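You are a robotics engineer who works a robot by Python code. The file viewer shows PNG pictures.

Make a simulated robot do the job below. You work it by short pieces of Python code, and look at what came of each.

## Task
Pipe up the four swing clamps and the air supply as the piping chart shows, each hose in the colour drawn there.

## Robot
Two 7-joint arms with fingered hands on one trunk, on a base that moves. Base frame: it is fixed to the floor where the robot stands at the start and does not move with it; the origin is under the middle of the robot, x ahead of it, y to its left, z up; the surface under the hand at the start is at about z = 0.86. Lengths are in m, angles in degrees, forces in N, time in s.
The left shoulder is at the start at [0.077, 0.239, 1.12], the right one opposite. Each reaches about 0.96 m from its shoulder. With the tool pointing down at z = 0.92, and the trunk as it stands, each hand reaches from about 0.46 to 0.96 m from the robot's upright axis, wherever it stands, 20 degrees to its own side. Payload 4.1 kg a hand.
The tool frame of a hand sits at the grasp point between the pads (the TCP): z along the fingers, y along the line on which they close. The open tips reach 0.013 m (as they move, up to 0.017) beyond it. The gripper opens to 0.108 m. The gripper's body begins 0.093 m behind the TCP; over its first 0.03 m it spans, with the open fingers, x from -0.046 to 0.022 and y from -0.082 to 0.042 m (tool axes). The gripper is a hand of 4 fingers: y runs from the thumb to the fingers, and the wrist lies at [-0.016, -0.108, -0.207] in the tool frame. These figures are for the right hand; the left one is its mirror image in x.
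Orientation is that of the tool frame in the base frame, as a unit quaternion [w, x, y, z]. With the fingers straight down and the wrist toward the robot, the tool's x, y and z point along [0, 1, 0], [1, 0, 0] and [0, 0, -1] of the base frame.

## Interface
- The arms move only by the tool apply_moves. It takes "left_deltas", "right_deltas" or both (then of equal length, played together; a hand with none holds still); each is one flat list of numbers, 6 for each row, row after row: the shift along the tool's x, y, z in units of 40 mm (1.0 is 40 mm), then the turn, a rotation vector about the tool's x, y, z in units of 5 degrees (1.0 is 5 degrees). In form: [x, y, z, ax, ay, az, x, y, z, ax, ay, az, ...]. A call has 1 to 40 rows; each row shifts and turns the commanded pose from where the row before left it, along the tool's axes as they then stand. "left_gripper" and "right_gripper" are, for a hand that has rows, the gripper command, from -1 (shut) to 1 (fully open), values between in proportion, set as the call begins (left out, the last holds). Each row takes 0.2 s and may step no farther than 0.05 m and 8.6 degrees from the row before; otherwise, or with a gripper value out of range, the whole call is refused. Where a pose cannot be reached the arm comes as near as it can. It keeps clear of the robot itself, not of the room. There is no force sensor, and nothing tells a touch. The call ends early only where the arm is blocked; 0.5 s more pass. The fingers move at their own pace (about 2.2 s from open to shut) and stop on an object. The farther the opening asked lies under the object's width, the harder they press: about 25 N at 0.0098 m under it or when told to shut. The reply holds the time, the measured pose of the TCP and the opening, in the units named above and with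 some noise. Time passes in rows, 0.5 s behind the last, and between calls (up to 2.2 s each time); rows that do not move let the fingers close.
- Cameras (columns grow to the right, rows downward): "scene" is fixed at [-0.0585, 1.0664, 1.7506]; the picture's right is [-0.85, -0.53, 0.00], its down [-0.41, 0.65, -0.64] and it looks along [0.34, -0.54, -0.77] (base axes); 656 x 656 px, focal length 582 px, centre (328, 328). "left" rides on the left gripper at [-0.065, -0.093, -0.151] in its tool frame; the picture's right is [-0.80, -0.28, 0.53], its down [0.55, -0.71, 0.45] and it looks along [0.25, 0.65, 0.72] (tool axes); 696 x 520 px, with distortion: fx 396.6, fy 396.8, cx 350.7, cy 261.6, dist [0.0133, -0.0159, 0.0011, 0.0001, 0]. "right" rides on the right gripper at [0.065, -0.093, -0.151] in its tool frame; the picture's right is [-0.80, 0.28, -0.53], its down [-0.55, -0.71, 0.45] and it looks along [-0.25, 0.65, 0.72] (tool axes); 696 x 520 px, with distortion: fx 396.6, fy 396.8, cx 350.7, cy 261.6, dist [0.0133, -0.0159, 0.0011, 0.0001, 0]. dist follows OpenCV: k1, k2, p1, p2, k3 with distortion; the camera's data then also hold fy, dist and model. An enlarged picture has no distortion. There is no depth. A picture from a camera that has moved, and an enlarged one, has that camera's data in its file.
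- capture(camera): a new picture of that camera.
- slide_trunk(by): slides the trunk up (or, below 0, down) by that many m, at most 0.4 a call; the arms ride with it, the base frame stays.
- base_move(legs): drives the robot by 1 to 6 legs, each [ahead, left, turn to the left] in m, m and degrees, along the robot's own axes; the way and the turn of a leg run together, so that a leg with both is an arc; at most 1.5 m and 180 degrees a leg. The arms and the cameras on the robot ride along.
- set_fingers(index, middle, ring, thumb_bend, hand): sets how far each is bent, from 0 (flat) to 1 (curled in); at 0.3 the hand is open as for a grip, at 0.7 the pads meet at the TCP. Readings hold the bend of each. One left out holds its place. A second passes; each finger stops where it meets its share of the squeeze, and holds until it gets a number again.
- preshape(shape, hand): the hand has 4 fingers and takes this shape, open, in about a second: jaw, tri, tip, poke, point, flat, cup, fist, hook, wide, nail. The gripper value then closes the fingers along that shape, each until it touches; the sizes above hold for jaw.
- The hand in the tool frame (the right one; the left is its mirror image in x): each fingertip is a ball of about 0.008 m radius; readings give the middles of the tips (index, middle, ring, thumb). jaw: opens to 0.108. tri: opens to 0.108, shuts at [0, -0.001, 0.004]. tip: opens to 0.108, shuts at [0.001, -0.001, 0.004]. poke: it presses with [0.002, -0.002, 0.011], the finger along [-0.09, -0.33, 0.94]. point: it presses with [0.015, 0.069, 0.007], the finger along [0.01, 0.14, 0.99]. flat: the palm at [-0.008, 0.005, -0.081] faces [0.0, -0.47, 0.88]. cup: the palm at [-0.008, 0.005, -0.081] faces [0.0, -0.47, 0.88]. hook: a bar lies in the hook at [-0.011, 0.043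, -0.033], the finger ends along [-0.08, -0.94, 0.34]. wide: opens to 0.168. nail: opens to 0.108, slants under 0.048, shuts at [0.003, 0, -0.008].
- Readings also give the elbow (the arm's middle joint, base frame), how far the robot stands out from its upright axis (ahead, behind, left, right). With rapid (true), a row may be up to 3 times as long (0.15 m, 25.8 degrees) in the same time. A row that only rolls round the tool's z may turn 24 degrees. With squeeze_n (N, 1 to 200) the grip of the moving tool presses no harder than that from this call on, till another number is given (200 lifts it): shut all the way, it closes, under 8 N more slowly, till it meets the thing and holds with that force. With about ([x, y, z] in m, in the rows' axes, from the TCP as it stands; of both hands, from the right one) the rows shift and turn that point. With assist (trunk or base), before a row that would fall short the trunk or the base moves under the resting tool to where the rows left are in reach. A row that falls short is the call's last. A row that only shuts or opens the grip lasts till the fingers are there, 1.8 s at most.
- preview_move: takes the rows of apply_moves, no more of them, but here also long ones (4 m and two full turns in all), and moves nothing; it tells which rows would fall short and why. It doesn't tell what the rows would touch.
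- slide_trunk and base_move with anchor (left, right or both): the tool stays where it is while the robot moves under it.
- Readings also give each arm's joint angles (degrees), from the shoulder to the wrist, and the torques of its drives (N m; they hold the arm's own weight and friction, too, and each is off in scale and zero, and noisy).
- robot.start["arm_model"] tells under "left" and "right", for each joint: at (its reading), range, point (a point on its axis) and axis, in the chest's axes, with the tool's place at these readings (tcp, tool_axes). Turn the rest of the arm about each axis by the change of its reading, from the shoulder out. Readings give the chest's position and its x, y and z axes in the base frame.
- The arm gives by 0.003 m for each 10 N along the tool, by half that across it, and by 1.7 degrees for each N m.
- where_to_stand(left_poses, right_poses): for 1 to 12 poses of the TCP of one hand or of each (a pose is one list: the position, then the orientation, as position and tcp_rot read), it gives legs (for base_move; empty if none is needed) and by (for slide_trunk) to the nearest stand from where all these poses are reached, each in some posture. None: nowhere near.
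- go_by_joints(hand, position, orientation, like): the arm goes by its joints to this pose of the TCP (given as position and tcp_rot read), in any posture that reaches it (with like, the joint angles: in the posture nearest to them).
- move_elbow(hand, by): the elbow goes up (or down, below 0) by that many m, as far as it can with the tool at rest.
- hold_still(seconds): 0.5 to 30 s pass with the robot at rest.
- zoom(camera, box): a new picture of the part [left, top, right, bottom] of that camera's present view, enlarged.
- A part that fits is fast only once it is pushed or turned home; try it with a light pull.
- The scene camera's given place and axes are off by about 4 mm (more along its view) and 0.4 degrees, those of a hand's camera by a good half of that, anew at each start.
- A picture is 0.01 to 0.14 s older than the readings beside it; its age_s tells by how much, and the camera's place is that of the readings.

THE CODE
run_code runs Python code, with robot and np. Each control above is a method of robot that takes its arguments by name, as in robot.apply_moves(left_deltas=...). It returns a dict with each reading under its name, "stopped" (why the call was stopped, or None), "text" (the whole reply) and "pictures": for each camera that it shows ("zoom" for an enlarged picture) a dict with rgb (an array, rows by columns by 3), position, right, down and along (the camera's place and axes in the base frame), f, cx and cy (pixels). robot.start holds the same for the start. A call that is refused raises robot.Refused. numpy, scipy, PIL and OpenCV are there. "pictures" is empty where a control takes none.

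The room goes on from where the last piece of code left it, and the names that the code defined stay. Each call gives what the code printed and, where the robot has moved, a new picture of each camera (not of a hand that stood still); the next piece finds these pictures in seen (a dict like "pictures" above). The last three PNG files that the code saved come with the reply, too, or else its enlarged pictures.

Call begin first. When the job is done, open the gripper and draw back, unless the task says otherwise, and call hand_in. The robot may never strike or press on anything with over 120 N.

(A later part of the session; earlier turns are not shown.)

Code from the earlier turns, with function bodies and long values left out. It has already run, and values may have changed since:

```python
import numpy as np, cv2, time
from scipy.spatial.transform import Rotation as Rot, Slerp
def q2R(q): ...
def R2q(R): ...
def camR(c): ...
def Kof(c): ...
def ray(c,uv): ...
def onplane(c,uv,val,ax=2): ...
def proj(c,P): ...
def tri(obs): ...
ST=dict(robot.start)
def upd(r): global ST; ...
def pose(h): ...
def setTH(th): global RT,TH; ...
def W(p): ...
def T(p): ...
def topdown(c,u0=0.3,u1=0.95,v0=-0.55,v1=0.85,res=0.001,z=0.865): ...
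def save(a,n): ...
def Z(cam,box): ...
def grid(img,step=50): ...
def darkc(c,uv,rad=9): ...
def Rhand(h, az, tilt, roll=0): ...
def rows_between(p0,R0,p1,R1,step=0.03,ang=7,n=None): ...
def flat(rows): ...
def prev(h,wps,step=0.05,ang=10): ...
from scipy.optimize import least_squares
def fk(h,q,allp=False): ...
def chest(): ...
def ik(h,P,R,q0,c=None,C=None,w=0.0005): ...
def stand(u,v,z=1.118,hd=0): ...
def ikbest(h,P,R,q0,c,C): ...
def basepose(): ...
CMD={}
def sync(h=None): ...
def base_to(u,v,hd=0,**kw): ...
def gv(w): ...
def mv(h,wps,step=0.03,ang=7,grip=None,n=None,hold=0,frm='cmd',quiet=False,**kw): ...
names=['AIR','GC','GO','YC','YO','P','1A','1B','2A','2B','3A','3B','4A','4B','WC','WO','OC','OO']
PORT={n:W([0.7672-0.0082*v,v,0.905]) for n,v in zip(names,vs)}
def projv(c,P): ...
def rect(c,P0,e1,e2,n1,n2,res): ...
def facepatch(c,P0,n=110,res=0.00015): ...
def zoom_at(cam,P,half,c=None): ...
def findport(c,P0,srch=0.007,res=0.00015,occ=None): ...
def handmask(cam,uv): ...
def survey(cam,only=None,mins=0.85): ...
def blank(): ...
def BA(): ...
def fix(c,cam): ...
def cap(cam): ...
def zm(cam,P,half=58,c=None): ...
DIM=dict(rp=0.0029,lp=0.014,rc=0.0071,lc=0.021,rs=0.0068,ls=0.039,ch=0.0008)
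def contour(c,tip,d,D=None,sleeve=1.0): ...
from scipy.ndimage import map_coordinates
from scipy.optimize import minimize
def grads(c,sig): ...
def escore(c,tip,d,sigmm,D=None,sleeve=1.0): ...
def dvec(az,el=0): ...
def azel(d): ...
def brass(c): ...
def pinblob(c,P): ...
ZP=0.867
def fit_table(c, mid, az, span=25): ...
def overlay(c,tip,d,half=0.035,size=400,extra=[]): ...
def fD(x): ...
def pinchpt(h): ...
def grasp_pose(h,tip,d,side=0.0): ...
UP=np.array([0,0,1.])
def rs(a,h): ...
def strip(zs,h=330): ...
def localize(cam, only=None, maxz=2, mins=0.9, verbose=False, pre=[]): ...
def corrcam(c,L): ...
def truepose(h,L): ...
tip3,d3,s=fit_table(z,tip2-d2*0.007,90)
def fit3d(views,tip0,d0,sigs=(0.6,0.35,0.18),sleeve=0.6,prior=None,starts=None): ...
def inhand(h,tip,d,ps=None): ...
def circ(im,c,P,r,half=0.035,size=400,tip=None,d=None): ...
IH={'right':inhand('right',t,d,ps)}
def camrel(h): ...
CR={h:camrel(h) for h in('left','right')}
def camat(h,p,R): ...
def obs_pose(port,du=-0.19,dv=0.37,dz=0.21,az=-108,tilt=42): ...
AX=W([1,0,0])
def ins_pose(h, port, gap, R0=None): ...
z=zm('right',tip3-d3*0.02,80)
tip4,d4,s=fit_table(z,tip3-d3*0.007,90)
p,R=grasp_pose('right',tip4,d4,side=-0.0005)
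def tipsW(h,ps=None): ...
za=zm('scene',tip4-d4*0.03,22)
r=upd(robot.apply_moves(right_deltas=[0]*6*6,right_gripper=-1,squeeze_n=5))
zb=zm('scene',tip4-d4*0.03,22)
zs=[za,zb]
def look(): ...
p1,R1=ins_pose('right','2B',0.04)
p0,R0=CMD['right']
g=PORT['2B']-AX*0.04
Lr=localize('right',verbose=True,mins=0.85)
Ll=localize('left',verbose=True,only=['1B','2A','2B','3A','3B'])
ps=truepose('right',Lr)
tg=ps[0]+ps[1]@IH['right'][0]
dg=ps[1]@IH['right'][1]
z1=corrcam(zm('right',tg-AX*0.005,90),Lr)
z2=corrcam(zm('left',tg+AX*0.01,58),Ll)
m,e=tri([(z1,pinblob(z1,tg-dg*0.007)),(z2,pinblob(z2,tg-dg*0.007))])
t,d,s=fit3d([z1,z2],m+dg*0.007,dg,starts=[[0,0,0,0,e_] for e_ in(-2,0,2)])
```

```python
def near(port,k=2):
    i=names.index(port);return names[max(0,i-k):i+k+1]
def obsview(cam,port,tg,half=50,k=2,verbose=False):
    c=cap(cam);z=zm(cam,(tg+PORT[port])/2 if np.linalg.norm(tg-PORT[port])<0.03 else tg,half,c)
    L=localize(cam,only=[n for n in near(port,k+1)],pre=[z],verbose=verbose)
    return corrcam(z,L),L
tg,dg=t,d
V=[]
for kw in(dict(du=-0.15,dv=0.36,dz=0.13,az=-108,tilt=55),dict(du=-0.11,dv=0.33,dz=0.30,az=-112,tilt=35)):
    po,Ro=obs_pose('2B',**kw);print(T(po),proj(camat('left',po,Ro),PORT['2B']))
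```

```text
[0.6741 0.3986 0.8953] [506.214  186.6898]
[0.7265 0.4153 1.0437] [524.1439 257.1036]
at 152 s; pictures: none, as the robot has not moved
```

```python
def plan_obs(h,off,q0,base_dv=0.3,ub=0.03,R0=None):
    # watcher hand h, camera at port+off (table frame); planned for a port at v=0
    sg=1 if h=='left' else -1
    Pp=W([0.761,0,0.91]);cp=Pp+W(off);c,C=stand(ub,sg*base_dv);a,B,_=CR[h]
    if R0 is None: R0=Rhand(h,-sg*108,42)
    hp=np.array([[0,0,0.012],[0,0.045,-0.045],[sg*0.03,0.04,-0.05],[-sg*0.016,0.03,-0.1],[0,-0.05,-0.06],[sg*0.016,-0.108,-0.207]])
    def f(x):
        R=Rot.from_rotvec(x).as_matrix()@R0;p=cp-R@a;pts=(hp@R.T+p)@RT
        X=(R@B).T@(Pp-cp);uv=np.array([350+397*X[0]/X[2],260+397*X[1]/X[2]])
        if h=='right':uv[0]=696-uv[0]
        return np.r_[np.maximum(0,0.975-pts[:,2])*100,np.maximum(0,pts[:,0]-0.69)*100,max(0,480-uv[0])/10,max(0,uv[0]-600)/10,max(0,110-uv[1])/10,max(0,uv[1]-420)/10,x*0.3]
    s=least_squares(f,np.zeros(3));R=Rot.from_rotvec(s.x).as_matrix()@R0;p=cp-R@a
    q,e,m,j=ikbest(h,p,R,q0,c,C);print(off,'tcp',T(p),'uv',np.round(proj(camat(h,p,R),Pp)),'turn',np.round(np.degrees(T(s.x))),np.round(q),round(e,3),round(m),j,'elbow',T(c+C@fk(h,q,True)[2][3]))
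    return p-Pp,R
qL=ST['left_joint angles']
OA=plan_obs('left',[-0.15,0.42,0.14],qL);OB=plan_obs('left',[-0.13,0.34,0.33],qL);OM=plan_obs('left',[-0.14,0.38,0.20],qL)
```

```text
[-0.15, 0.42, 0.14] tcp [0.6671 0.2628 0.9506] uv [441. 305.] turn [-38.  19.  13.] [ 50.  47. -63. 108.  36. -10. 124.] 0.0 36 4 elbow [0.3863 0.7551 0.9718]
[-0.13, 0.34, 0.33] tcp [0.6064 0.2819 1.0562] uv [481. 112.] turn [ 7. 33.  3.] [ 84.  52. -62. 107. 108. -64.  83.] 0.0 37 4 elbow [0.4471 0.7234 1.1816]
[-0.14, 0.38, 0.2] tcp [0.6491 0.2427 0.9754] uv [470. 274.] turn [-28.  33.  23.] [ 46.  38. -43. 117.  56. -49. 117.] 0.002 27 4 elbow [0.3934 0.7129 0.9345]
at 152 s; pictures: none, as the robot has not moved
```

```python
OA=plan_obs('left',[-0.16,0.45,0.16],qL);OB=plan_obs('left',[-0.15,0.40,0.40],qL)
def goobs(h,port,O):
    ok=mv(h,[(PORT[port]+O[0],O[1])],step=0.035,hold=2,quiet=True);return ok
print(T(ST['left_elbow']))
goobs('left','2B',OA);print(T(ST['left_elbow']),ST['left_joint angles'],T(pose('right')[0]));va,_=obsview('left','2B',tg,verbose=True)
goobs('left','2B',OB);print(T(ST['left_elbow']),ST['left_joint angles'],T(pose('right')[0]));vb,_=obsview('left','2B',tg,verbose=True)
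z1=zm('right',tg-AX*0.005,90)
t,d,s=fit3d([va,vb],tg,dg,sigs=(0.9,0.5,0.3,0.18),sleeve=0.3);print('tip-port',T(t-PORT['2B'])*1000,azel(d),s)
t2,d2,s=fit3d([z1],t,d,sigs=(0.5,0.3,0.18));print('own',T(t2-PORT['2B'])*1000,azel(d2),s)
save(np.hstack([overlay(v_,t,d,half=0.03,size=450,extra=[PORT['2B']]) for v_ in(va,vb,z1)]),'a.png')
```

```text
[-0.16, 0.45, 0.16] tcp [0.6585 0.3    0.9607] uv [459. 300.] turn [-34.  17.  13.] [ 54.  55. -68. 112.  34.  -8. 128.] 0.0 32 4 elbow [0.3787 0.7899 1.0189]
[-0.15, 0.4, 0.4] tcp [0.614  0.3452 1.1236] uv [481. 154.] turn [ 8. 23.  1.] [ 87.  60. -55. 107. 111. -69.  73.] 0.0 37 4 elbow [0.4175 0.7597 1.2107]
[0.4218 0.9211 1.1064]
[0.3679 0.9361 0.9722] [46.2, 50.6, -55.0, 116.5, 51.6, -19.2, 106.6] [0.6945 0.1517 0.9165]
left ['1A', '1B', '2A'] corr [1.29 1.05 0.55] [-0.02 -0.03  0.02] res 0.017
[0.4112 0.919  1.237 ] [92.2, 62.1, -62.7, 109.3, 113.7, -63.6, 73.2] [0.6928 0.1511 0.9171]
left [] corr [0. 0. 0.] [0. 0. 0.] res None
tip-port [-38.3912   2.7113   4.9637] (np.float64(0.6052568459478239), np.float64(11.27302115234581)) [0.48, 0.05]
own [-36.4824   2.0905   6.5254] (np.float64(-5.918586567583219), np.float64(17.15503131713717)) [0.07]
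at 159 s; pictures: scene, right, left, a.png
```

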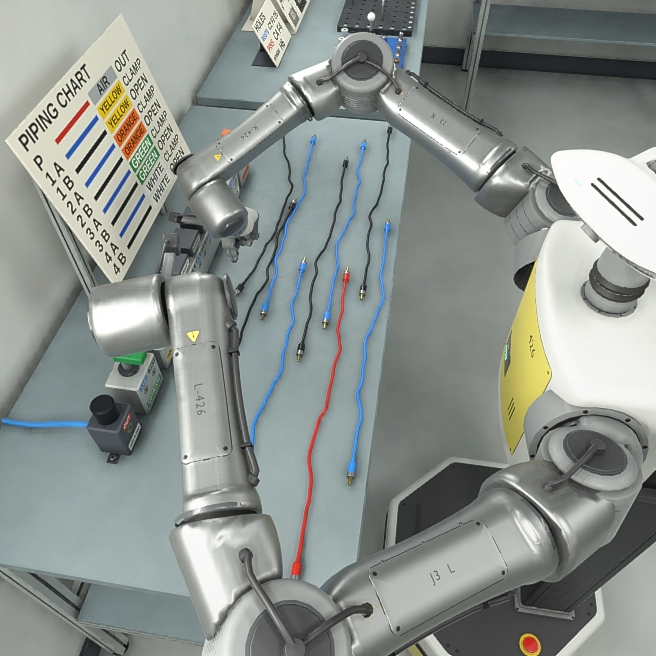

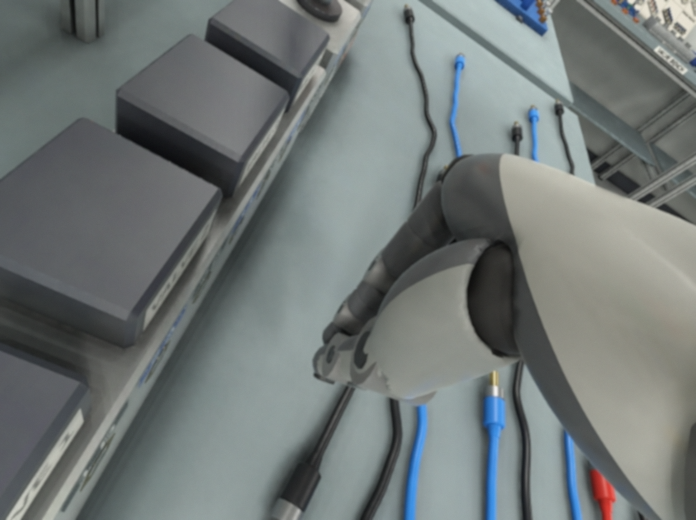

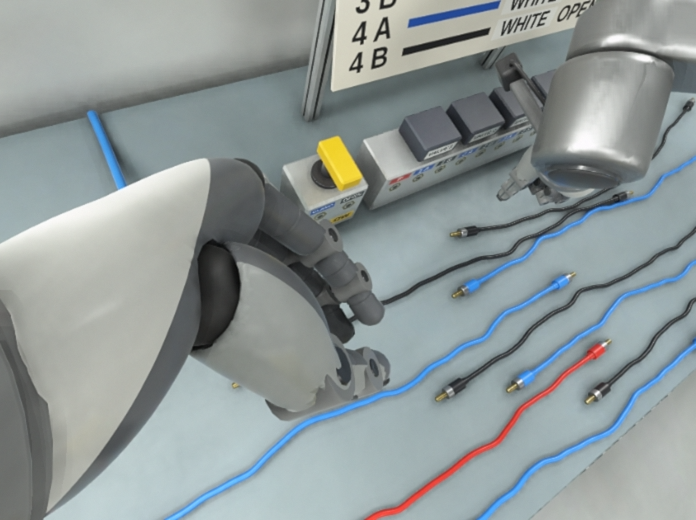

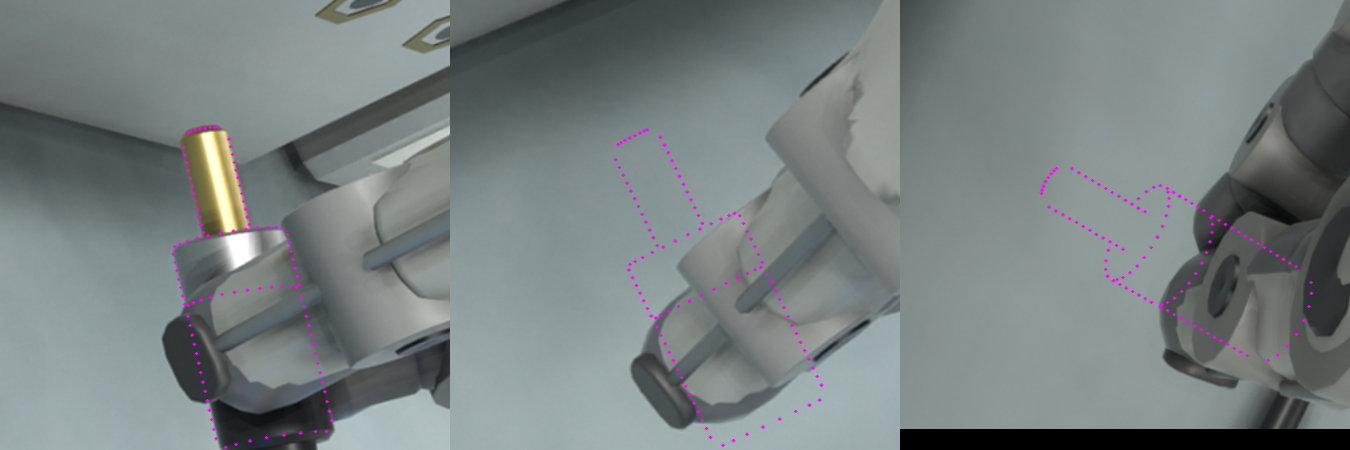

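```python
print(ST['text'])
z=zm('scene',W([0.67,0.24,ZP]),55);tip5,d5,s=fit_table(z,W([0.672,0.255,ZP]),85);print(T(tip5),azel(d5),s)
save(z['rgb'],'a.png')
```

```text
t: 157.8
left_position: [0.372, 0.6959, 1.1251]
left_tcp_rot: [0.122, 0.558, 0.729, -0.377]
left_grip_width: 0.0123
left_shape: tri
left_bend: [0.66, 0.66, 0.95, 0.66]
left_fingertips: [[-0.0095, 0.0136, 0.0044], [0.0099, 0.0137, 0.0043], [0.0274, -0.0085, -0.0593], [0.0001, -0.0153, 0.0028]]
left_joint angles: [92.2, 62.1, -62.7, 109.3, 113.7, -63.6, 73.2]
left_joint torques: [20.42, 5.96, 9.27, -4.51, -0.91, 0.37, -0.13]
left_elbow: [0.0212, 1.0066, 1.237]
right_position: [0.5794, 0.4088, 0.9171]
right_tcp_rot: [-0.008, 0.985, 0.165, 0.046]
right_grip_width: 0.0
right_shape: tip
right_bend: [0.69, 0.93, 0.95, 0.7]
right_fingertips: [[0.0022, 0.0041, 0.0038], [-0.009, -0.0043, -0.0507], [-0.027, -0.0066, -0.0603], [0.0004, -0.0089, 0.0043]]
right_joint angles: [104.8, 52.5, -113.5, 81.8, -91.7, 89.8, -39.4]
right_joint torques: [23.27, 5.48, 6.76, -3.4, 0.14, 0.55, 0.33]
right_elbow: [0.3917, 0.2229, 1.2748]
left joints allow a turn about the tool's z of: [140.0, -110.0]
trunk travel left (down, up): [-0.625, 0.315]
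robot x, y, heading: [-0.1481, 0.4275, 23.2]
stands out: [0.735, 0.289, 0.533, 0.485]
chest position: [-0.1414, 0.4325, 1.1205]
chest axes: [[0.9187, 0.395, -0.0048], [-0.395, 0.9187, 0.0001], [0.0044, 0.0018, 1.0]]
[0.6834 0.2265 0.867 ] (np.float64(77.43518367435935), np.float64(0.0)) 0.3062842321652412
at 161 s; pictures: a.png
```

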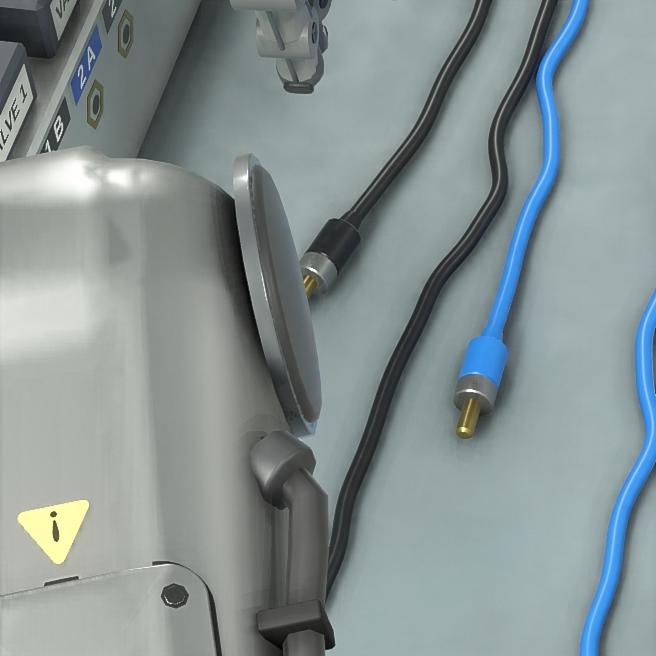

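```python
goobs('left','2B',OM)
mv('right',[(W([0.66,0.16,0.935]),Rhand('right',30,5)),(W([0.665,0.18,0.92]),Rhand('right',75,0))],quiet=True)
upd(robot.preshape(shape='tri',hand='right'))
mv('right',[(None,None)],grip=gv(0.024),hold=3,squeeze_n=200);print(ST['right_fingertips'])
z=zm('right',tip5-d5*0.02,80);tip5,d5,s=fit_table(z,tip5-d5*0.007,75);print(T(tip5),azel(d5),s)
save(overlay(z,tip5,d5),'a.png')
```

```text
right at [0.6657 0.1792 0.9186] err mm [ 0.7 -0.8 -1.4] deg [ 0.1  0.4 -0. ] w 0.0237 q [ 108.   70. -114.  106. -111.   54.  -97.]
[[0.0092, 0.0199, 0.0042], [-0.0087, 0.0204, 0.0035], [-0.0265, -0.0066, -0.0589], [-0.0009, -0.0199, 0.0027]]
[0.6857 0.2323 0.867 ] (np.float64(76.40497880164732), np.float64(0.0)) 0.5335058338506624
at 171 s; pictures: scene, right, left, a.png
```

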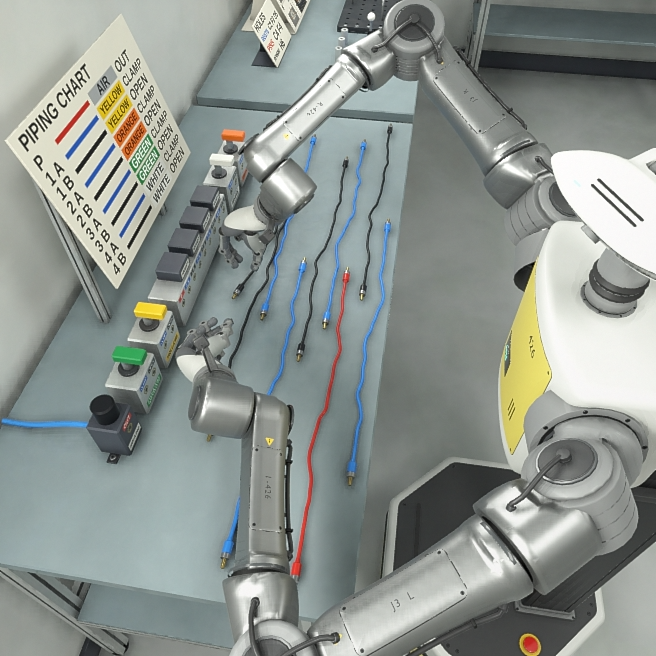

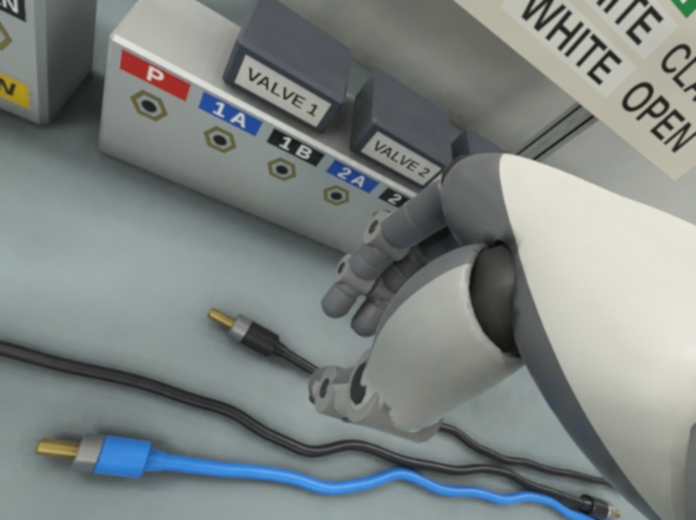

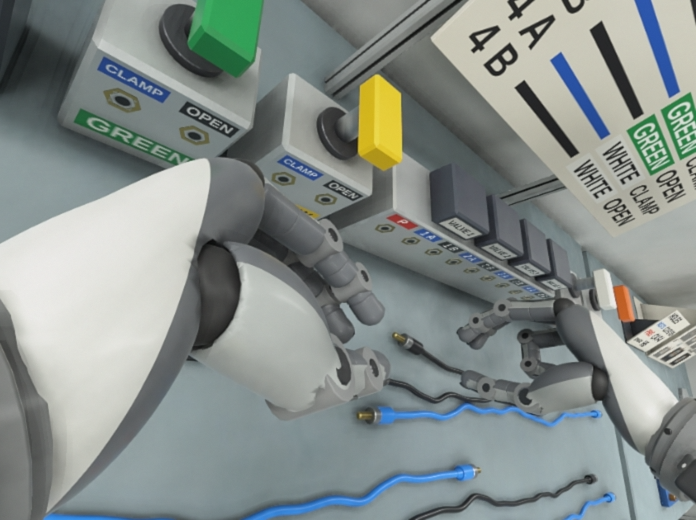

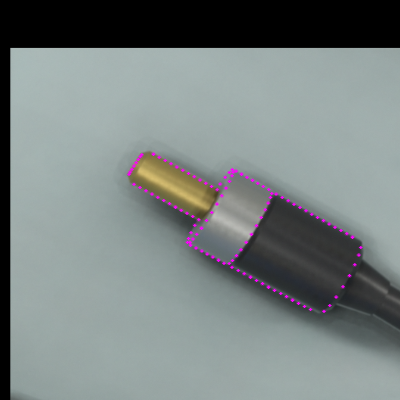

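```python
print(T(ST['left_elbow']))
TILT=0;YAW0=0;SGRIP=0.030;ZB=0.8675
def pinchpt(h): return np.array([0.0,-0.0005,0.0035])
p,R=grasp_pose('right',tip5,d5)
mv('right',[(p+UP*0.025,R),(p,R)],step=0.01,frm='meas',hold=1)
def tipsW(h,ps=None):
    ps=ps or pose(h);return np.array(ST[h+'_fingertips'])[[0,1,3]]@ps[1].T+ps[0]
print(tipsW('right')@RT)
upd(robot.apply_moves(right_deltas=[0]*6*6,right_gripper=-1,squeeze_n=8));print(ST['right_grip_width'],tipsW('right')@RT)
mv('right',[(p+UP*0.015,R)],step=0.004,hold=1)
TRK=[]
def track(h,tag='',keep=False):
    # plug as the own camera sees it, in the tool frame; assumes the plug's axis is centred between the fingers
    ps=pose(h);tl,dl=IH[h];tg=ps[0]+ps[1]@tl;dg=ps[1]@dl
    z=zm(h,tg-dg*0.012,75);uv=pinblob(z,tg-dg*0.007)
    if uv is None: print(tag,'NO PIN');return None
    ft=np.array(ST[h+'_fingertips']);o,dr=ray(z,uv);m=tg-dg*0.007;m=o+dr*((m-o)@dr)
    def prior(t,d): return ((t-m)@dr-0.007*(d@dr))**2/0.004**2*0.05
    t,d,s=fit3d([z],m+dg*0.007,dg,prior=prior,starts=[[0,0,0,0,e_] for e_ in(-1.5,0,1.5)])
    a,b=inhand(h,t,d)
    print(tag,ST['t'],'w',ST[h+'_grip_width'],ST[h+'_bend'],'tip',np.round(a*1000,1),'grip pt',np.round((a-b*0.03)*1000,1),'yaw,pitch',np.round(np.degrees(np.arcsin(b[1:])),1),s,'px',np.round(proj(cap(h),t),1))
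    if keep: TRK.append(overlay(z,t,d,half=0.025,size=300))
    return a,b
IH['right']=(np.array([0.03,-0.001,0.0065]),np.array([1.,0,0]))
track('right','lifted',1);print(ST['right_fingertips'])
for i in range(3):
    mv('right',[(p+UP*0.02,R),(p+UP*0.015,R)],step=0.001,quiet=True);track('right','R')
pl,Rl=CMD['left']
for i in range(3):
    mv('left',[(pl+UP*0.1,Rl),(pl,Rl)],step=0.02,quiet=True);track('right','L',i==2)
save(np.hstack(TRK),'a.png')
```

```text
[0.4237 0.9052 1.0342]
right at [0.679  0.2042 0.8726] err mm [-0.2  1.2  1.6] deg [ 0.2 -0.1 -0.1] w 0.0241 q [ 103.   64. -113.  104. -116.   52.  -91.]
[[0.7005 0.2084 0.8684]
 [0.6967 0.1909 0.8691]
 [0.6594 0.208  0.8699]]
0.0067 [[0.6917 0.2113 0.8676]
 [0.6876 0.1921 0.8686]
 [0.6652 0.2076 0.8692]]
right at [0.6808 0.2029 0.8878] err mm [ 1.6 -0.1  1.8] deg [ 0.2 -0.1 -0.1] w 0.0067 q [ 104.   65. -112.  104. -114.   53.  -93.]
lifted 177.2 w 0.0067 [0.67, 0.68, 1.0, 0.67] tip [29.7 -2.6  7.8] grip pt [-0.3 -2.5  8. ] yaw,pitch [-0.2 -0.3] [0.48] px [282.4 318. ]
[[0.0096, 0.0105, 0.0053], [-0.01, 0.0111, 0.0041], [-0.0269, -0.004, -0.0707], [-0.0002, -0.0143, 0.0036]]
R 180.1 w 0.0055 [0.68, 0.67, 1.0, 0.68] tip [29.4 -2.5  6.4] grip pt [-0.5 -1.3  8.1] yaw,pitch [-2.3 -3.3] [0.47] px [281.8 318.3]
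R 183.0 w 0.0057 [0.68, 0.68, 1.0, 0.68] tip [29.2 -3.1  7.1] grip pt [-0.8 -2.2  7.8] yaw,pitch [-1.8 -1.4] [0.48] px [281.3 319.1]
R 185.9 w 0.0058 [0.68, 0.68, 1.0, 0.68] tip [29.1 -2.   6.4] grip pt [-0.8 -0.9  7.5] yaw,pitch [-2.  -2.1] [0.48] px [281.6 318.4]
L 188.4 w 0.0058 [0.68, 0.68, 1.0, 0.68] tip [28.9 -1.5  6.9] grip pt [-1.1 -0.7  7.9] yaw,pitch [-1.5 -1.8] [0.48] px [281.8 318.4]
L 191.1 w 0.0058 [0.68, 0.68, 1.0, 0.68] tip [29.3 -2.   6.3] grip pt [-0.7 -1.2  7.3] yaw,pitch [-1.5 -2. ] [0.47] px [281.6 318.2]
L 193.6 w 0.0061 [0.68, 0.68, 1.0, 0.68] tip [29.2 -2.2  6. ] grip pt [-0.7 -0.7  8.2] yaw,pitch [-2.7 -4.1] [0.47] px [281.6 318.3]
at 194 s; pictures: scene, right, a.png
```

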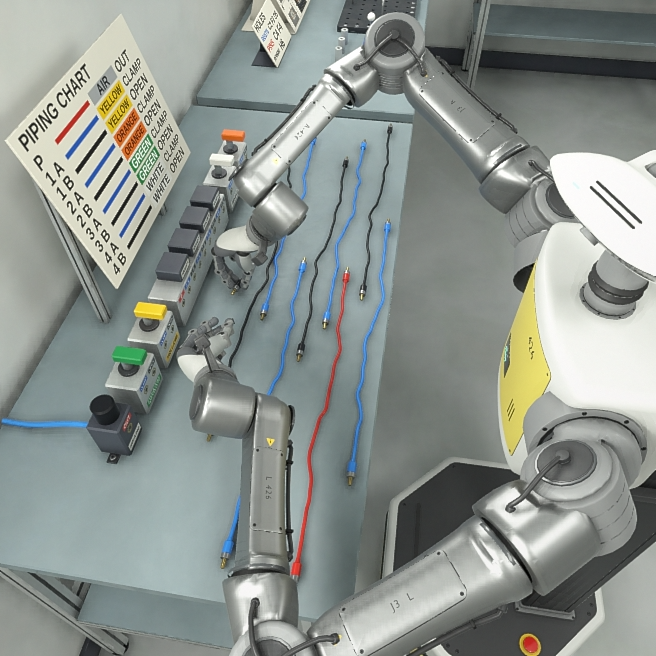

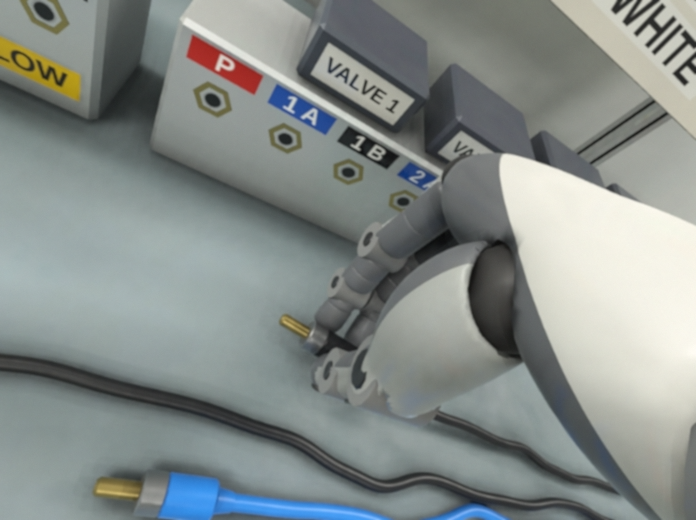

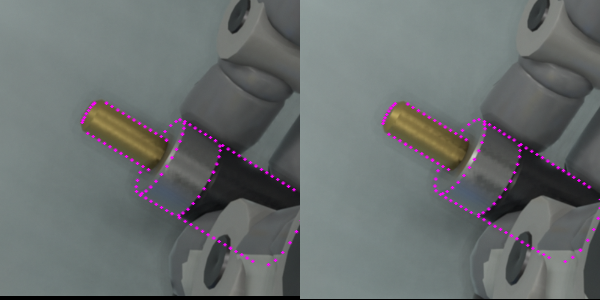

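```python
IH['right']=(np.array([0.0293,-0.002,0.0068]),np.array([0.999,-0.025,-0.02]))
p1,R1=ins_pose('right','2B',0.035);p0,R0=CMD['right'];TRK=[]
mv('right',[(p0+UP*0.03,R0)],step=0.01,quiet=True);track('right','up',1)
mv('right',[(p1,R1)],step=0.01,ang=4,hold=2);track('right','turned',1)
for i in range(3):
    mv('right',[(p1-AX*0.003,R1),(p1,R1)],step=0.0006,quiet=True);track('right','R',i==2)
goobs('left','2B',OA);track('right','L',1)
ps=pose('right');tg=ps[0]+ps[1]@IH['right'][0];dg=ps[1]@IH['right'][1]
va,_=obsview('left','2B',tg,verbose=True);z1=zm('right',tg-AX*0.005,90)
m,e=tri([(z1,pinblob(z1,tg-dg*0.007)),(va,pinblob(va,tg-dg*0.007))]);print(T(m),e,T(tg-dg*0.007))
t,d,s=fit3d([z1,va],m+dg*0.007,dg,starts=[[0,0,0,0,e_] for e_ in(-2,0,2)]);print('tip-port',T(t-PORT['2B'])*1000,azel(d),s)
save(np.hstack(TRK+[overlay(va,t,d,half=0.025,size=300)]),'a.png')
```

```text
up 194.9 w 0.0059 [0.68, 0.68, 1.0, 0.68] tip [28.9 -2.8  7.5] grip pt [-1.1 -2.1  8.2] yaw,pitch [-1.3 -1.3] [0.54] px [281.8 318.5]
right at [0.6981 0.1515 0.9193] err mm [0.9 0.4 2.1] deg [ 0.1 -0.   0.2] w 0.0083 q [ 104.   51. -113.   76.  -89.   92.  -49.]
turned 199.8 w 0.0083 [0.68, 0.68, 1.0, 0.66] tip [28.  -1.8  6.2] grip pt [-1.9 -0.4  8. ] yaw,pitch [-2.5 -3.4] [0.55] px [287.4 318. ]
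R 203.3 w 0.0087 [0.68, 0.68, 1.0, 0.66] tip [29.3 -1.9  6.2] grip pt [-0.6 -0.4  8.2] yaw,pitch [-2.9 -3.8] [0.55] px [282.8 319.2]
R 206.2 w 0.0083 [0.68, 0.68, 1.0, 0.66] tip [30.1 -2.5  7.7] grip pt [ 0.2 -0.6  8.9] yaw,pitch [-3.6 -2.4] [0.54] px [281.6 320.1]
R 209.1 w 0.009 [0.68, 0.68, 1.0, 0.66] tip [29.7 -3.3  6.7] grip pt [-0.3 -2.1  7. ] yaw,pitch [-2.3 -0.6] [0.54] px [280.7 319.5]
L 210.6 w 0.0072 [0.68, 0.68, 1.0, 0.67] tip [29.8 -3.5  6.7] grip pt [-0.1 -1.7  7.8] yaw,pitch [-3.5 -2.1] [0.55] px [280.3 319.8]
left ['1A', '1B', '2A'] corr [ 0.87  1.55 -0.  ] [-0.07 -0.03  0.04] res 0.03
[0.7204 0.1568 0.9134] [0.0007614397809319563, 0.0007614397809320962] [0.7191 0.1541 0.9119]
tip-port [-34.1979   3.899    3.451 ] (np.float64(1.6193523937712822), np.float64(1.269856669589074)) [0.53, 0.44]
at 211 s; pictures: scene, right, left, a.png
```

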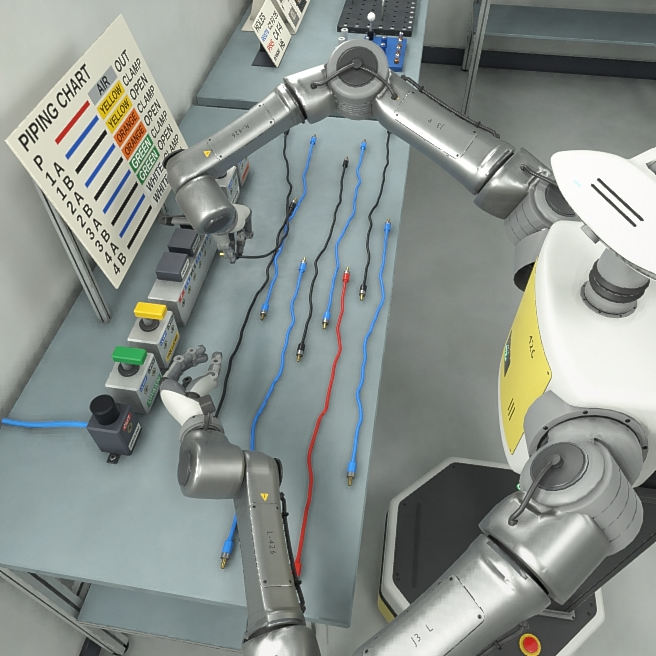

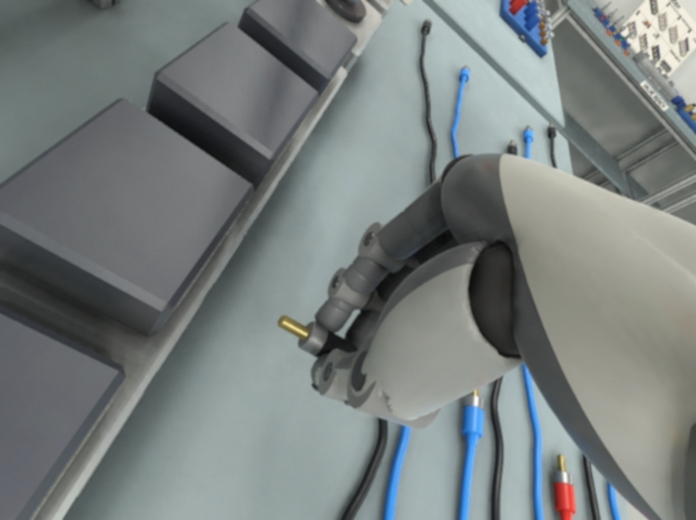

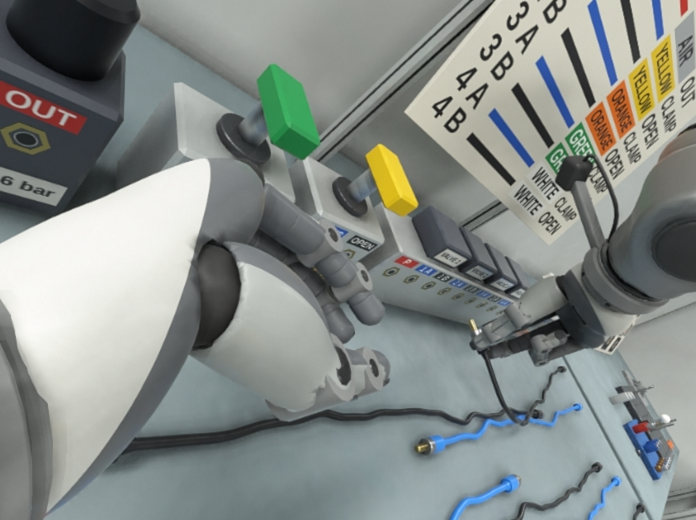

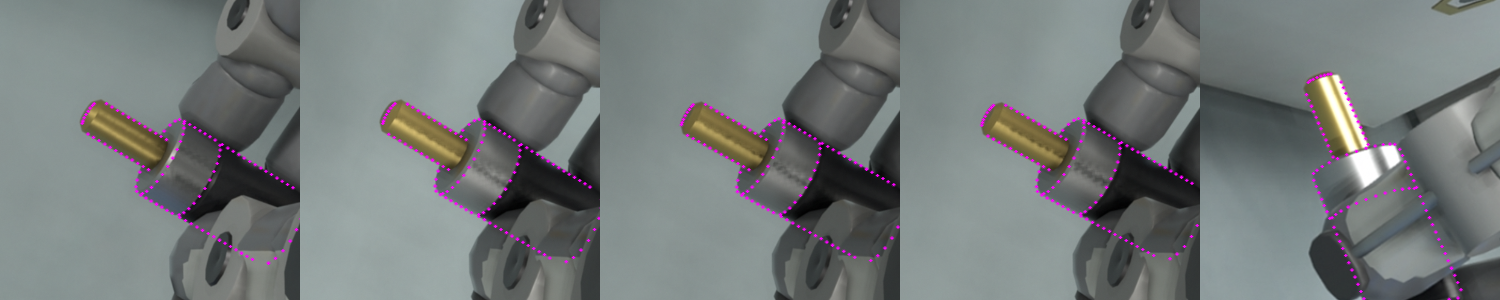

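```python
def fit1(c,tip0,d0,rng=4.0,sleeve=0.3):
    m0=tip0-d0*0.007;r=m0-c['position'];r/=np.linalg.norm(r);e1=d0-(d0@r)*r;e1/=np.linalg.norm(e1);e2=np.cross(r,e1)
    def mk(x): d=Rot.from_rotvec(r*np.radians(x[2]*4)).apply(d0);return m0+(e1*x[0]+e2*x[1])*1e-3+d*0.007,d
    g=np.arange(-rng,rng+0.01,0.8)
    c0=sorted([(-escore(c,*mk((a,b,0)),0.5,None,sleeve),(a,b,0.)) for a in g for b in g])[:4];out=[]
    for _,x in c0:
        x=np.array(x)
        for sg in(0.35,0.18):
            s=minimize(lambda x:-escore(c,*mk(x),sg,None,sleeve),x,method='Nelder-Mead',options=dict(initial_simplex=np.vstack([x,x+np.eye(3)*sg*1.3]),xatol=0.02,fatol=2e-4));x=s.x
        out.append((s.fun,tuple(x)))
    f,x=min(out);t,d=mk(x);return t,d,-f
def fuse(views,sig,tip0,d0,rng=4.0,sig0=0.003):
    t,d=tip0,d0
    for it in range(2):
        F=[fit1(c,t if it==0 else F[i][0],d,rng if it==0 else 0.8) for i,c in enumerate(views)]
        A=np.eye(3)/sig0**2;b=A@(tip0-d0*0.007);N=(np.eye(3)-np.outer(d0,d0))/np.radians(6)**2
        for c,sg,(ti,di,s) in zip(views,sig,F):
            if s<0.24: continue
            m=ti-di*0.007;r=m-c['position'];r/=np.linalg.norm(r);M=(np.eye(3)-np.outer(r,r))/(sg*1e-3)**2;A+=M;b+=M@m
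            n=np.cross(r,di);n/=np.linalg.norm(n);N+=np.outer(n,n)/np.radians(0.5 if c['cam']!='scene' else 1.0)**2
        m=np.linalg.solve(A,b);d=np.linalg.eigh(N)[1][:,0];d*=np.sign(d@d0);t=m+d*0.007
    res=[]
    for c,(ti,di,s) in zip(views,F):
        r=m-c['position'];r/=np.linalg.norm(r);e=(ti-di*0.007)-m;res.append((c['cam'],round(s,2),round(float(np.linalg.norm(e-(e@r)*r))*1000,2)))
    return t,d,res,F
OTH={'left':'right','right':'left'}
def measure(h,port,rng=4.0,show=True,useobs=True,size=300):
    global LASTV
    ps=pose(h);tg=ps[0]+ps[1]@IH[h][0];dg=ps[1]@IH[h][1]
    views=[zm(h,tg-dg*0.005,75),zm('scene',tg,36)];sig=[0.7,0.12]
    if useobs: va,L=obsview(OTH[h],port,tg,half=45);views.append(va);sig.append(0.1 if L['n']>=2 else 1.0)
    t,d,res,F=fuse(views,sig,tg,dg,rng);IH[h]=inhand(h,t,d)
    print('tip-port mm',np.round(T(t-PORT[port])*1000,2),'az,el',np.round(azel(d),1),res,'n',L['n'] if useobs else 0,'inhand',np.round(IH[h][0]*1000,1),'w',ST[h+'_grip_width'])
    LASTV=np.hstack([overlay(c,f[0],f[1],half=0.025,size=size,extra=[PORT[port]]) for c,f in zip(views,F)])
    if show: save(LASTV,'a.png')
    return t,d
def align(h,port,gap,rot=True,step=0.005,**kw):
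    p,R=pose(h)
    if rot: p1,R1=ins_pose(h,port,gap,R)
    else: R1=R;p1=PORT[port]-AX*gap-R@IH[h][0]
    return mv(h,[(p1,R1)],step=step,ang=3,frm='meas',hold=2,quiet=True,**kw)
measure('right','2B');A=[LASTV]
align('right','2B',0.006);measure('right','2B');A.append(LASTV)
align('right','2B',0.003);measure('right','2B');A.append(LASTV)
save(np.vstack(A),'a.png')
```

```text
tip-port mm [-33.72   3.82   3.47] az,el [2.5 1.7] [('right', np.float64(0.57), 0.86), ('scene', np.float64(0.33), 0.24), ('left', np.float64(0.48), 0.15)] n 3 inhand [30.7 -4.2  5.4] w 0.0072
tip-port mm [-5.15  0.01  0.13] az,el [0.2 0.7] [('right', np.float64(0.42), 1.2), ('scene', np.float64(0.26), 1.85), ('left', np.float64(0.49), 1.27)] n 3 inhand [32.5 -4.2  4.3] w 0.0073
tip-port mm [-1.94  0.86  0.38] az,el [ 0.3 -0.5] [('right', np.float64(0.32), 3.03), ('scene', np.float64(0.28), 3.88), ('left', np.float64(0.49), 2.65)] n 3 inhand [32.2 -5.3  4. ] w 0.008
at 214 s; pictures: scene, right, a.png
```

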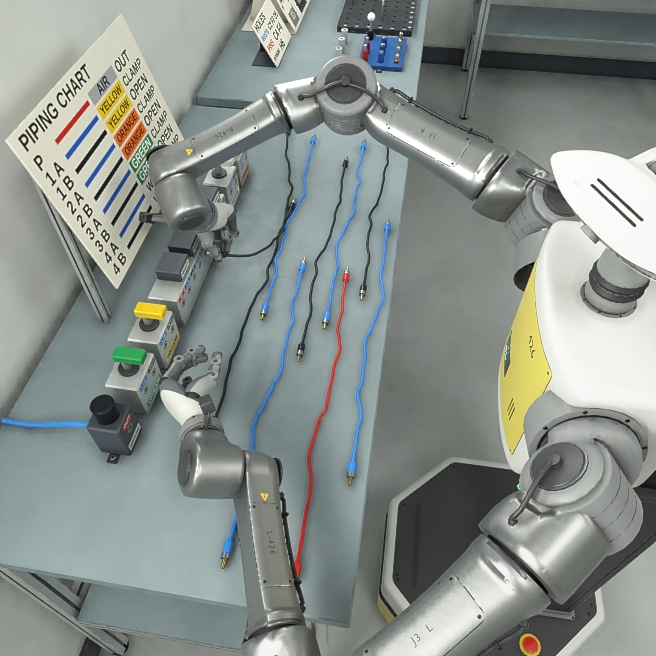

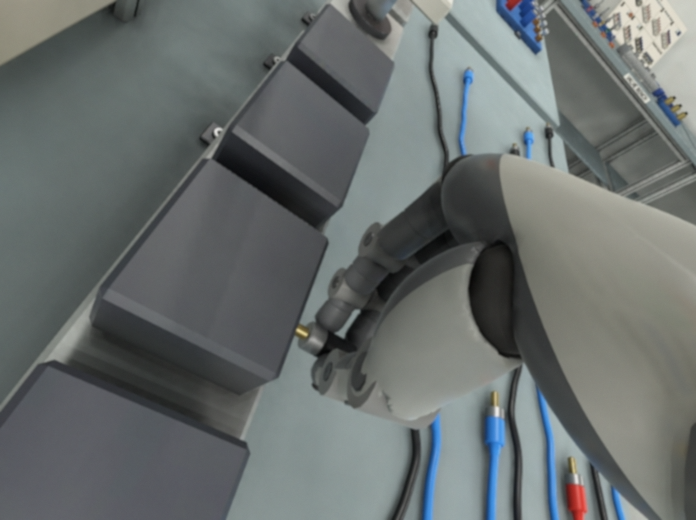

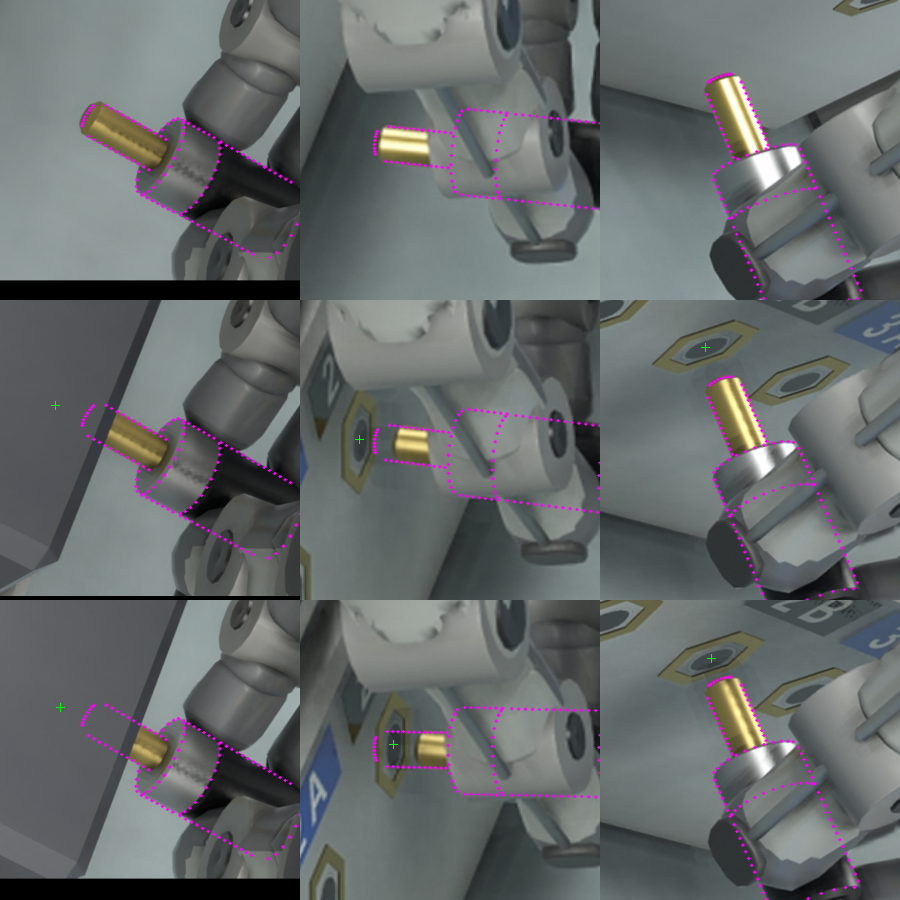

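```python
_contour=contour
def contour(c,tip,d,D=None,sleeve=1.0):
    if not c.get('tiponly'): return _contour(c,tip,d,D,sleeve)
    C=c['position'];w=C-tip;ax=w@d;e=w-ax*d;dist=np.linalg.norm(e);e/=dist;sd=np.cross(d,e);rp=DIM['rp']
    s=np.linspace(0.001,c['tiponly'],8)[:,None];P=[tip-d*s+rp*sd,tip-d*s-rp*sd];Tn=[np.tile(d,(16,1))]
    a=np.radians(np.linspace(-60,60,8)+(180 if ax>0 else 0))[:,None];P.append(tip-d*0.0005+(rp-0.0003)*(np.cos(a)*e+np.sin(a)*sd));Tn.append(-np.sin(a)*e+np.cos(a)*sd)
    P=np.vstack(P);Tn=np.vstack(Tn);uv=projv(c,P);t=projv(c,P+Tn*1e-4)-uv;t/=np.linalg.norm(t,axis=1)[:,None]+1e-12
    return uv,np.c_[-t[:,1],t[:,0]],np.ones(len(uv))
def brassval(c,P):
    if 'bm' not in c:
        a=c['rgb'].astype('f4');c['bm']=cv2.GaussianBlur(np.clip((a[...,0]-a[...,2]-5)/45,0,1),(0,0),1.5)
    uv=projv(c,P);return map_coordinates(c['bm'],[uv[:,1],uv[:,0]],order=1,cval=0).mean()
def fit1(c,tip0,d0,rng=4.0,sleeve=0.3):
    m0=tip0-d0*0.007;r=m0-c['position'];r/=np.linalg.norm(r);e1=d0-(d0@r)*r;e1/=np.linalg.norm(e1);e2=np.cross(r,e1)
    to=c.get('tiponly');ins=np.array([(s,l) for s in np.linspace(0.001,to or 0.012,4) for l in(-0.0018,0,0.0018)])
    def mk(x): d=d0 if to else Rot.from_rotvec(r*np.radians(x[2]*4)).apply(d0);return m0+(e1*x[0]+e2*x[1])*1e-3+d*0.007,d
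    def sc_(x,sg):
        t,d=mk(x);return escore(c,t,d,sg,None,sleeve)+0.15*brassval(c,t-d*ins[:,:1]+e2*ins[:,1:])-(0.001*x[2]**2 if to else 0)
    g=np.arange(-rng,rng+0.01,0.8)
    c0=sorted([(-sc_((a,b,0),0.5),(a,b,0.)) for a in g for b in g])[:4];out=[]
    for _,x in c0:
        x=np.array(x)
        for sg in(0.35,0.18):
            s=minimize(lambda x:-sc_(x,sg),x,method='Nelder-Mead',options=dict(initial_simplex=np.vstack([x,x+np.eye(3)*sg*1.3]),xatol=0.02,fatol=2e-4));x=s.x
        out.append((s.fun,tuple(x)))
    f,x=min(out);t,d=mk(x);return t,d,escore(c,t,d,0.18,None,sleeve)
def fuse(views,sig,tip0,d0,rng=4.0,sig0=0.002):
    t,d=tip0,d0
    for it in range(2):
        F=[fit1(c,t if it==0 else F[i][0],d,rng if it==0 else 0.8) for i,c in enumerate(views)]
        N=(np.eye(3)-np.outer(d0,d0))/np.radians(4)**2;fr=[]
        for c,(ti,di,s) in zip(views,F):
            r=ti-c['position'];r/=np.linalg.norm(r);n=np.cross(r,di);n/=np.linalg.norm(n);fr.append((n,np.cross(n,r)))
            if s>0.26 and not c.get('tiponly'): N+=np.outer(n,n)/np.radians(0.5 if c['cam']!='scene' else 1.0)**2
        d=np.linalg.eigh(N)[1][:,0];d*=np.sign(d@d0)
        A=np.eye(3)/sig0**2;b=A@tip0;tt=[]
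        for c,sg,(ti,di,s),(n,a) in zip(views,sig,F,fr):
            sr=0.003 if c.get('tiponly') else 0.007;ti=ti-di*sr+d*sr;tt.append(ti)
            if s<0.26: continue
            M=np.outer(n,n)/(sg[0]*1e-3)**2+np.outer(a,a)/(sg[1]*1e-3)**2;A+=M;b+=M@ti
        t=np.linalg.solve(A,b)
    res=[(c['cam'][0],round(float(f[2]),2),round(float((ti-t)@n)*1000,1),round(float((ti-t)@a)*1000,1)) for c,f,ti,(n,a) in zip(views,F,tt,fr)]
    return t,d,res,F,np.sqrt(np.diag(RT.T@np.linalg.inv(A)@RT))*1000
def measure(h,port,rng=3.2,show=True,useobs=True,usescene=True,size=300):
    global LASTV
    ps=pose(h);tg=ps[0]+ps[1]@IH[h][0];dg=ps[1]@IH[h][1]
    views=[zm(h,tg-dg*0.005,75)];sig=[(0.7,0.7)]
    if usescene: z=zm('scene',tg,36);z['tiponly']=0.005;views.append(z);sig.append((0.12,0.6))
    if useobs: va,L=obsview(OTH[h],port,tg,half=45);views.append(va);sig.append((0.1,0.2) if L['n']>=2 else (0.3,0.4) if L['n']==1 else (1,1))
    t,d,res,F,sd=fuse(views,sig,tg,dg,rng);IH[h]=inhand(h,t,d)
    print('tip-port',np.round(T(t-PORT[port])*1000,2),'sd',np.round(sd,1),'az,el',np.round(azel(d),1),res,'n',L['n'] if useobs else 0,'inhand',np.round(IH[h][0]*1000,1),'w',ST[h+'_grip_width'])
    LASTV=np.hstack([overlay(c,f[0],f[1],half=0.025,size=size,extra=[PORT[port]]) for c,f in zip(views,F)])
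    if show: save(LASTV,'a.png')
    return t,d
IH['right']=(np.array([0.0300,-0.0035,0.0055]),IH['right'][1])
measure('right','2B');A=[LASTV]
align('right','2B',0.002);measure('right','2B');A.append(LASTV)
save(np.vstack(A),'a.png')
```

```text
tip-port [-4.39  0.19 -0.14] sd [0.2 0.3 0.2] az,el [ 0.2 -0.1] [('r', 0.33, 1.2, -0.7), ('s', 0.68, -0.0, 0.4), ('l', 0.49, 0.0, 0.0)] n 3 inhand [29.8 -4.5  4.7] w 0.008
tip-port [-2.19  0.48  0.48] sd [0.2 0.3 0.2] az,el [-0.8  1. ] [('r', 0.25, 0.5, -0.4), ('s', 0.6, 0.0, 0.5), ('l', 0.47, 0.0, -0.0)] n 3 inhand [30.7 -4.3  3.7] w 0.0079
at 216 s; pictures: scene, a.png
```

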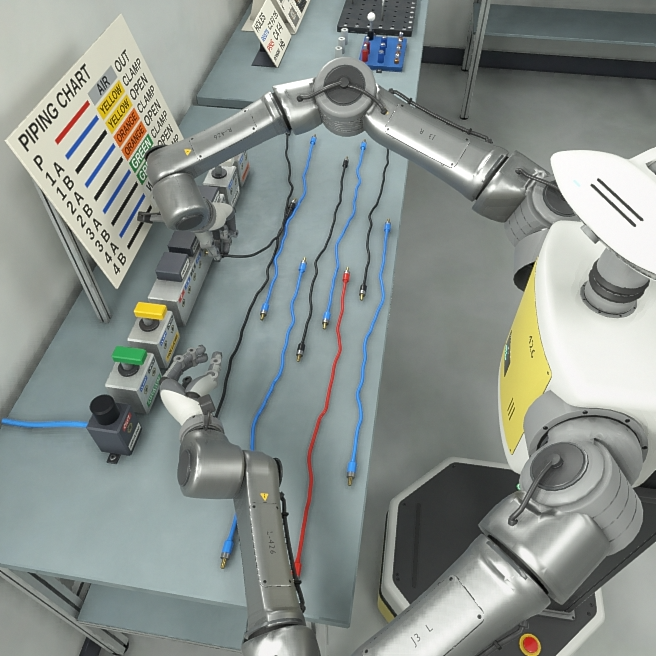

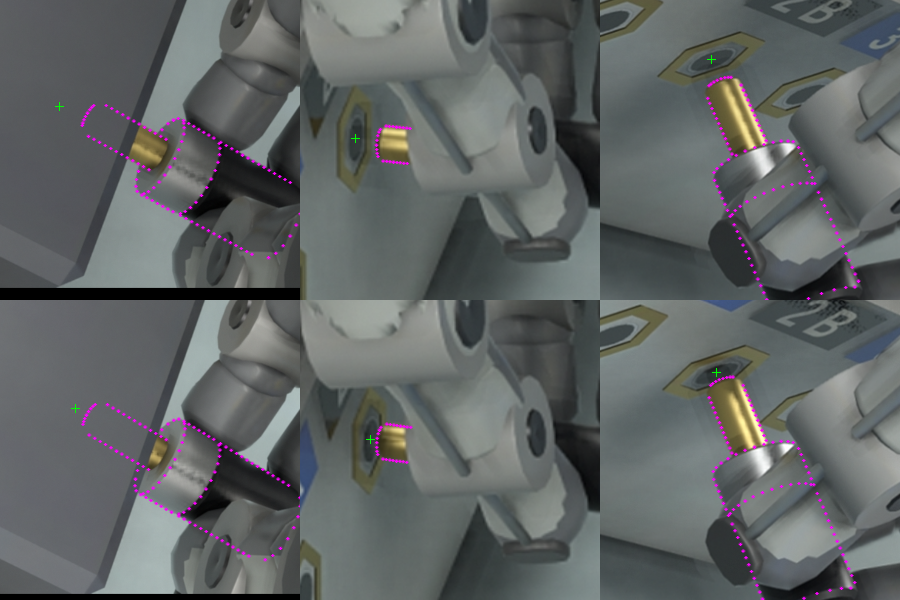

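```python
def nudge(h,dT,step=0.002,hold=1,**kw):
    p,R=CMD[h];return mv(h,[(p+W(dT),R)],step=step,hold=hold,quiet=True,**kw)
def pic(cam,port,half=0.03,size=300,off=0.010):
    P=PORT[port]-AX*off;c0=cap(cam);hp=max(30,half*1.45*c0['f']/np.linalg.norm(P-c0['position']));c=zm(cam,P,min(hp,200),c0)
    ce=proj(c,P);k=size/(2*half*c['f']/np.linalg.norm(P-c['position']))
    a=proj(c,PORT[port])-proj(c,PORT[port]-AX*0.02);ang=np.arctan2(a[1],a[0])
    if cam=='left' or cam=='scene': ang-=np.pi
    Rm=k*np.array([[np.cos(ang),np.sin(ang)],[-np.sin(ang),np.cos(ang)]])
    return cv2.warpAffine(c['rgb'],np.c_[Rm,size/2-Rm@ce],(size,size),flags=cv2.INTER_LINEAR)
def stat(h,port):
    p,R=pose(h);print('tip by reading',np.round(T(p+R@IH[h][0]-PORT[port])*1000,1),'cmd-meas',np.round(T(CMD[h][0]-p)*1000,1),'w',ST[h+'_grip_width'],np.round(np.array(ST[h+'_fingertips'])[[0,1,3]].ravel()*1000,1))
A=[]
nudge('right',[0,-0.0004,-0.0004]);stat('right','2B');A.append(pic('left','2B'))
for i in range(3):
    nudge('right',[0.003,0,0],step=0.001);stat('right','2B');A.append(pic('left','2B'))
save(np.hstack(A),'a.png')
```

```text
tip by reading [-1.1 -0.7  1.1] cmd-meas [ 0.  -0.2 -0.7] w 0.0075 [  9.   10.1   4.   -9.4  10.9   4.4   0.5 -14.9   2.6]
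tip by reading [2.2 0.  0.3] cmd-meas [-0.2 -0.9  0.1] w 0.008 [  9.   10.1   4.   -9.8   9.3   3.3   0.5 -14.9   2.6]
tip by reading [ 5.  -0.2  1.5] cmd-meas [-0.  -0.6 -1.1] w 0.0065 [  9.7   9.5   4.2  -9.5  11.1   4.6  -0.4 -13.8   3.9]
tip by reading [ 6.7 -0.8  0.7] cmd-meas [ 1.2 -0.1 -0.4] w 0.007 [  9.7   9.5   4.2  -8.7  10.3   4.3  -0.4 -13.8   3.9]
at 221 s; pictures: scene, right, a.png
```

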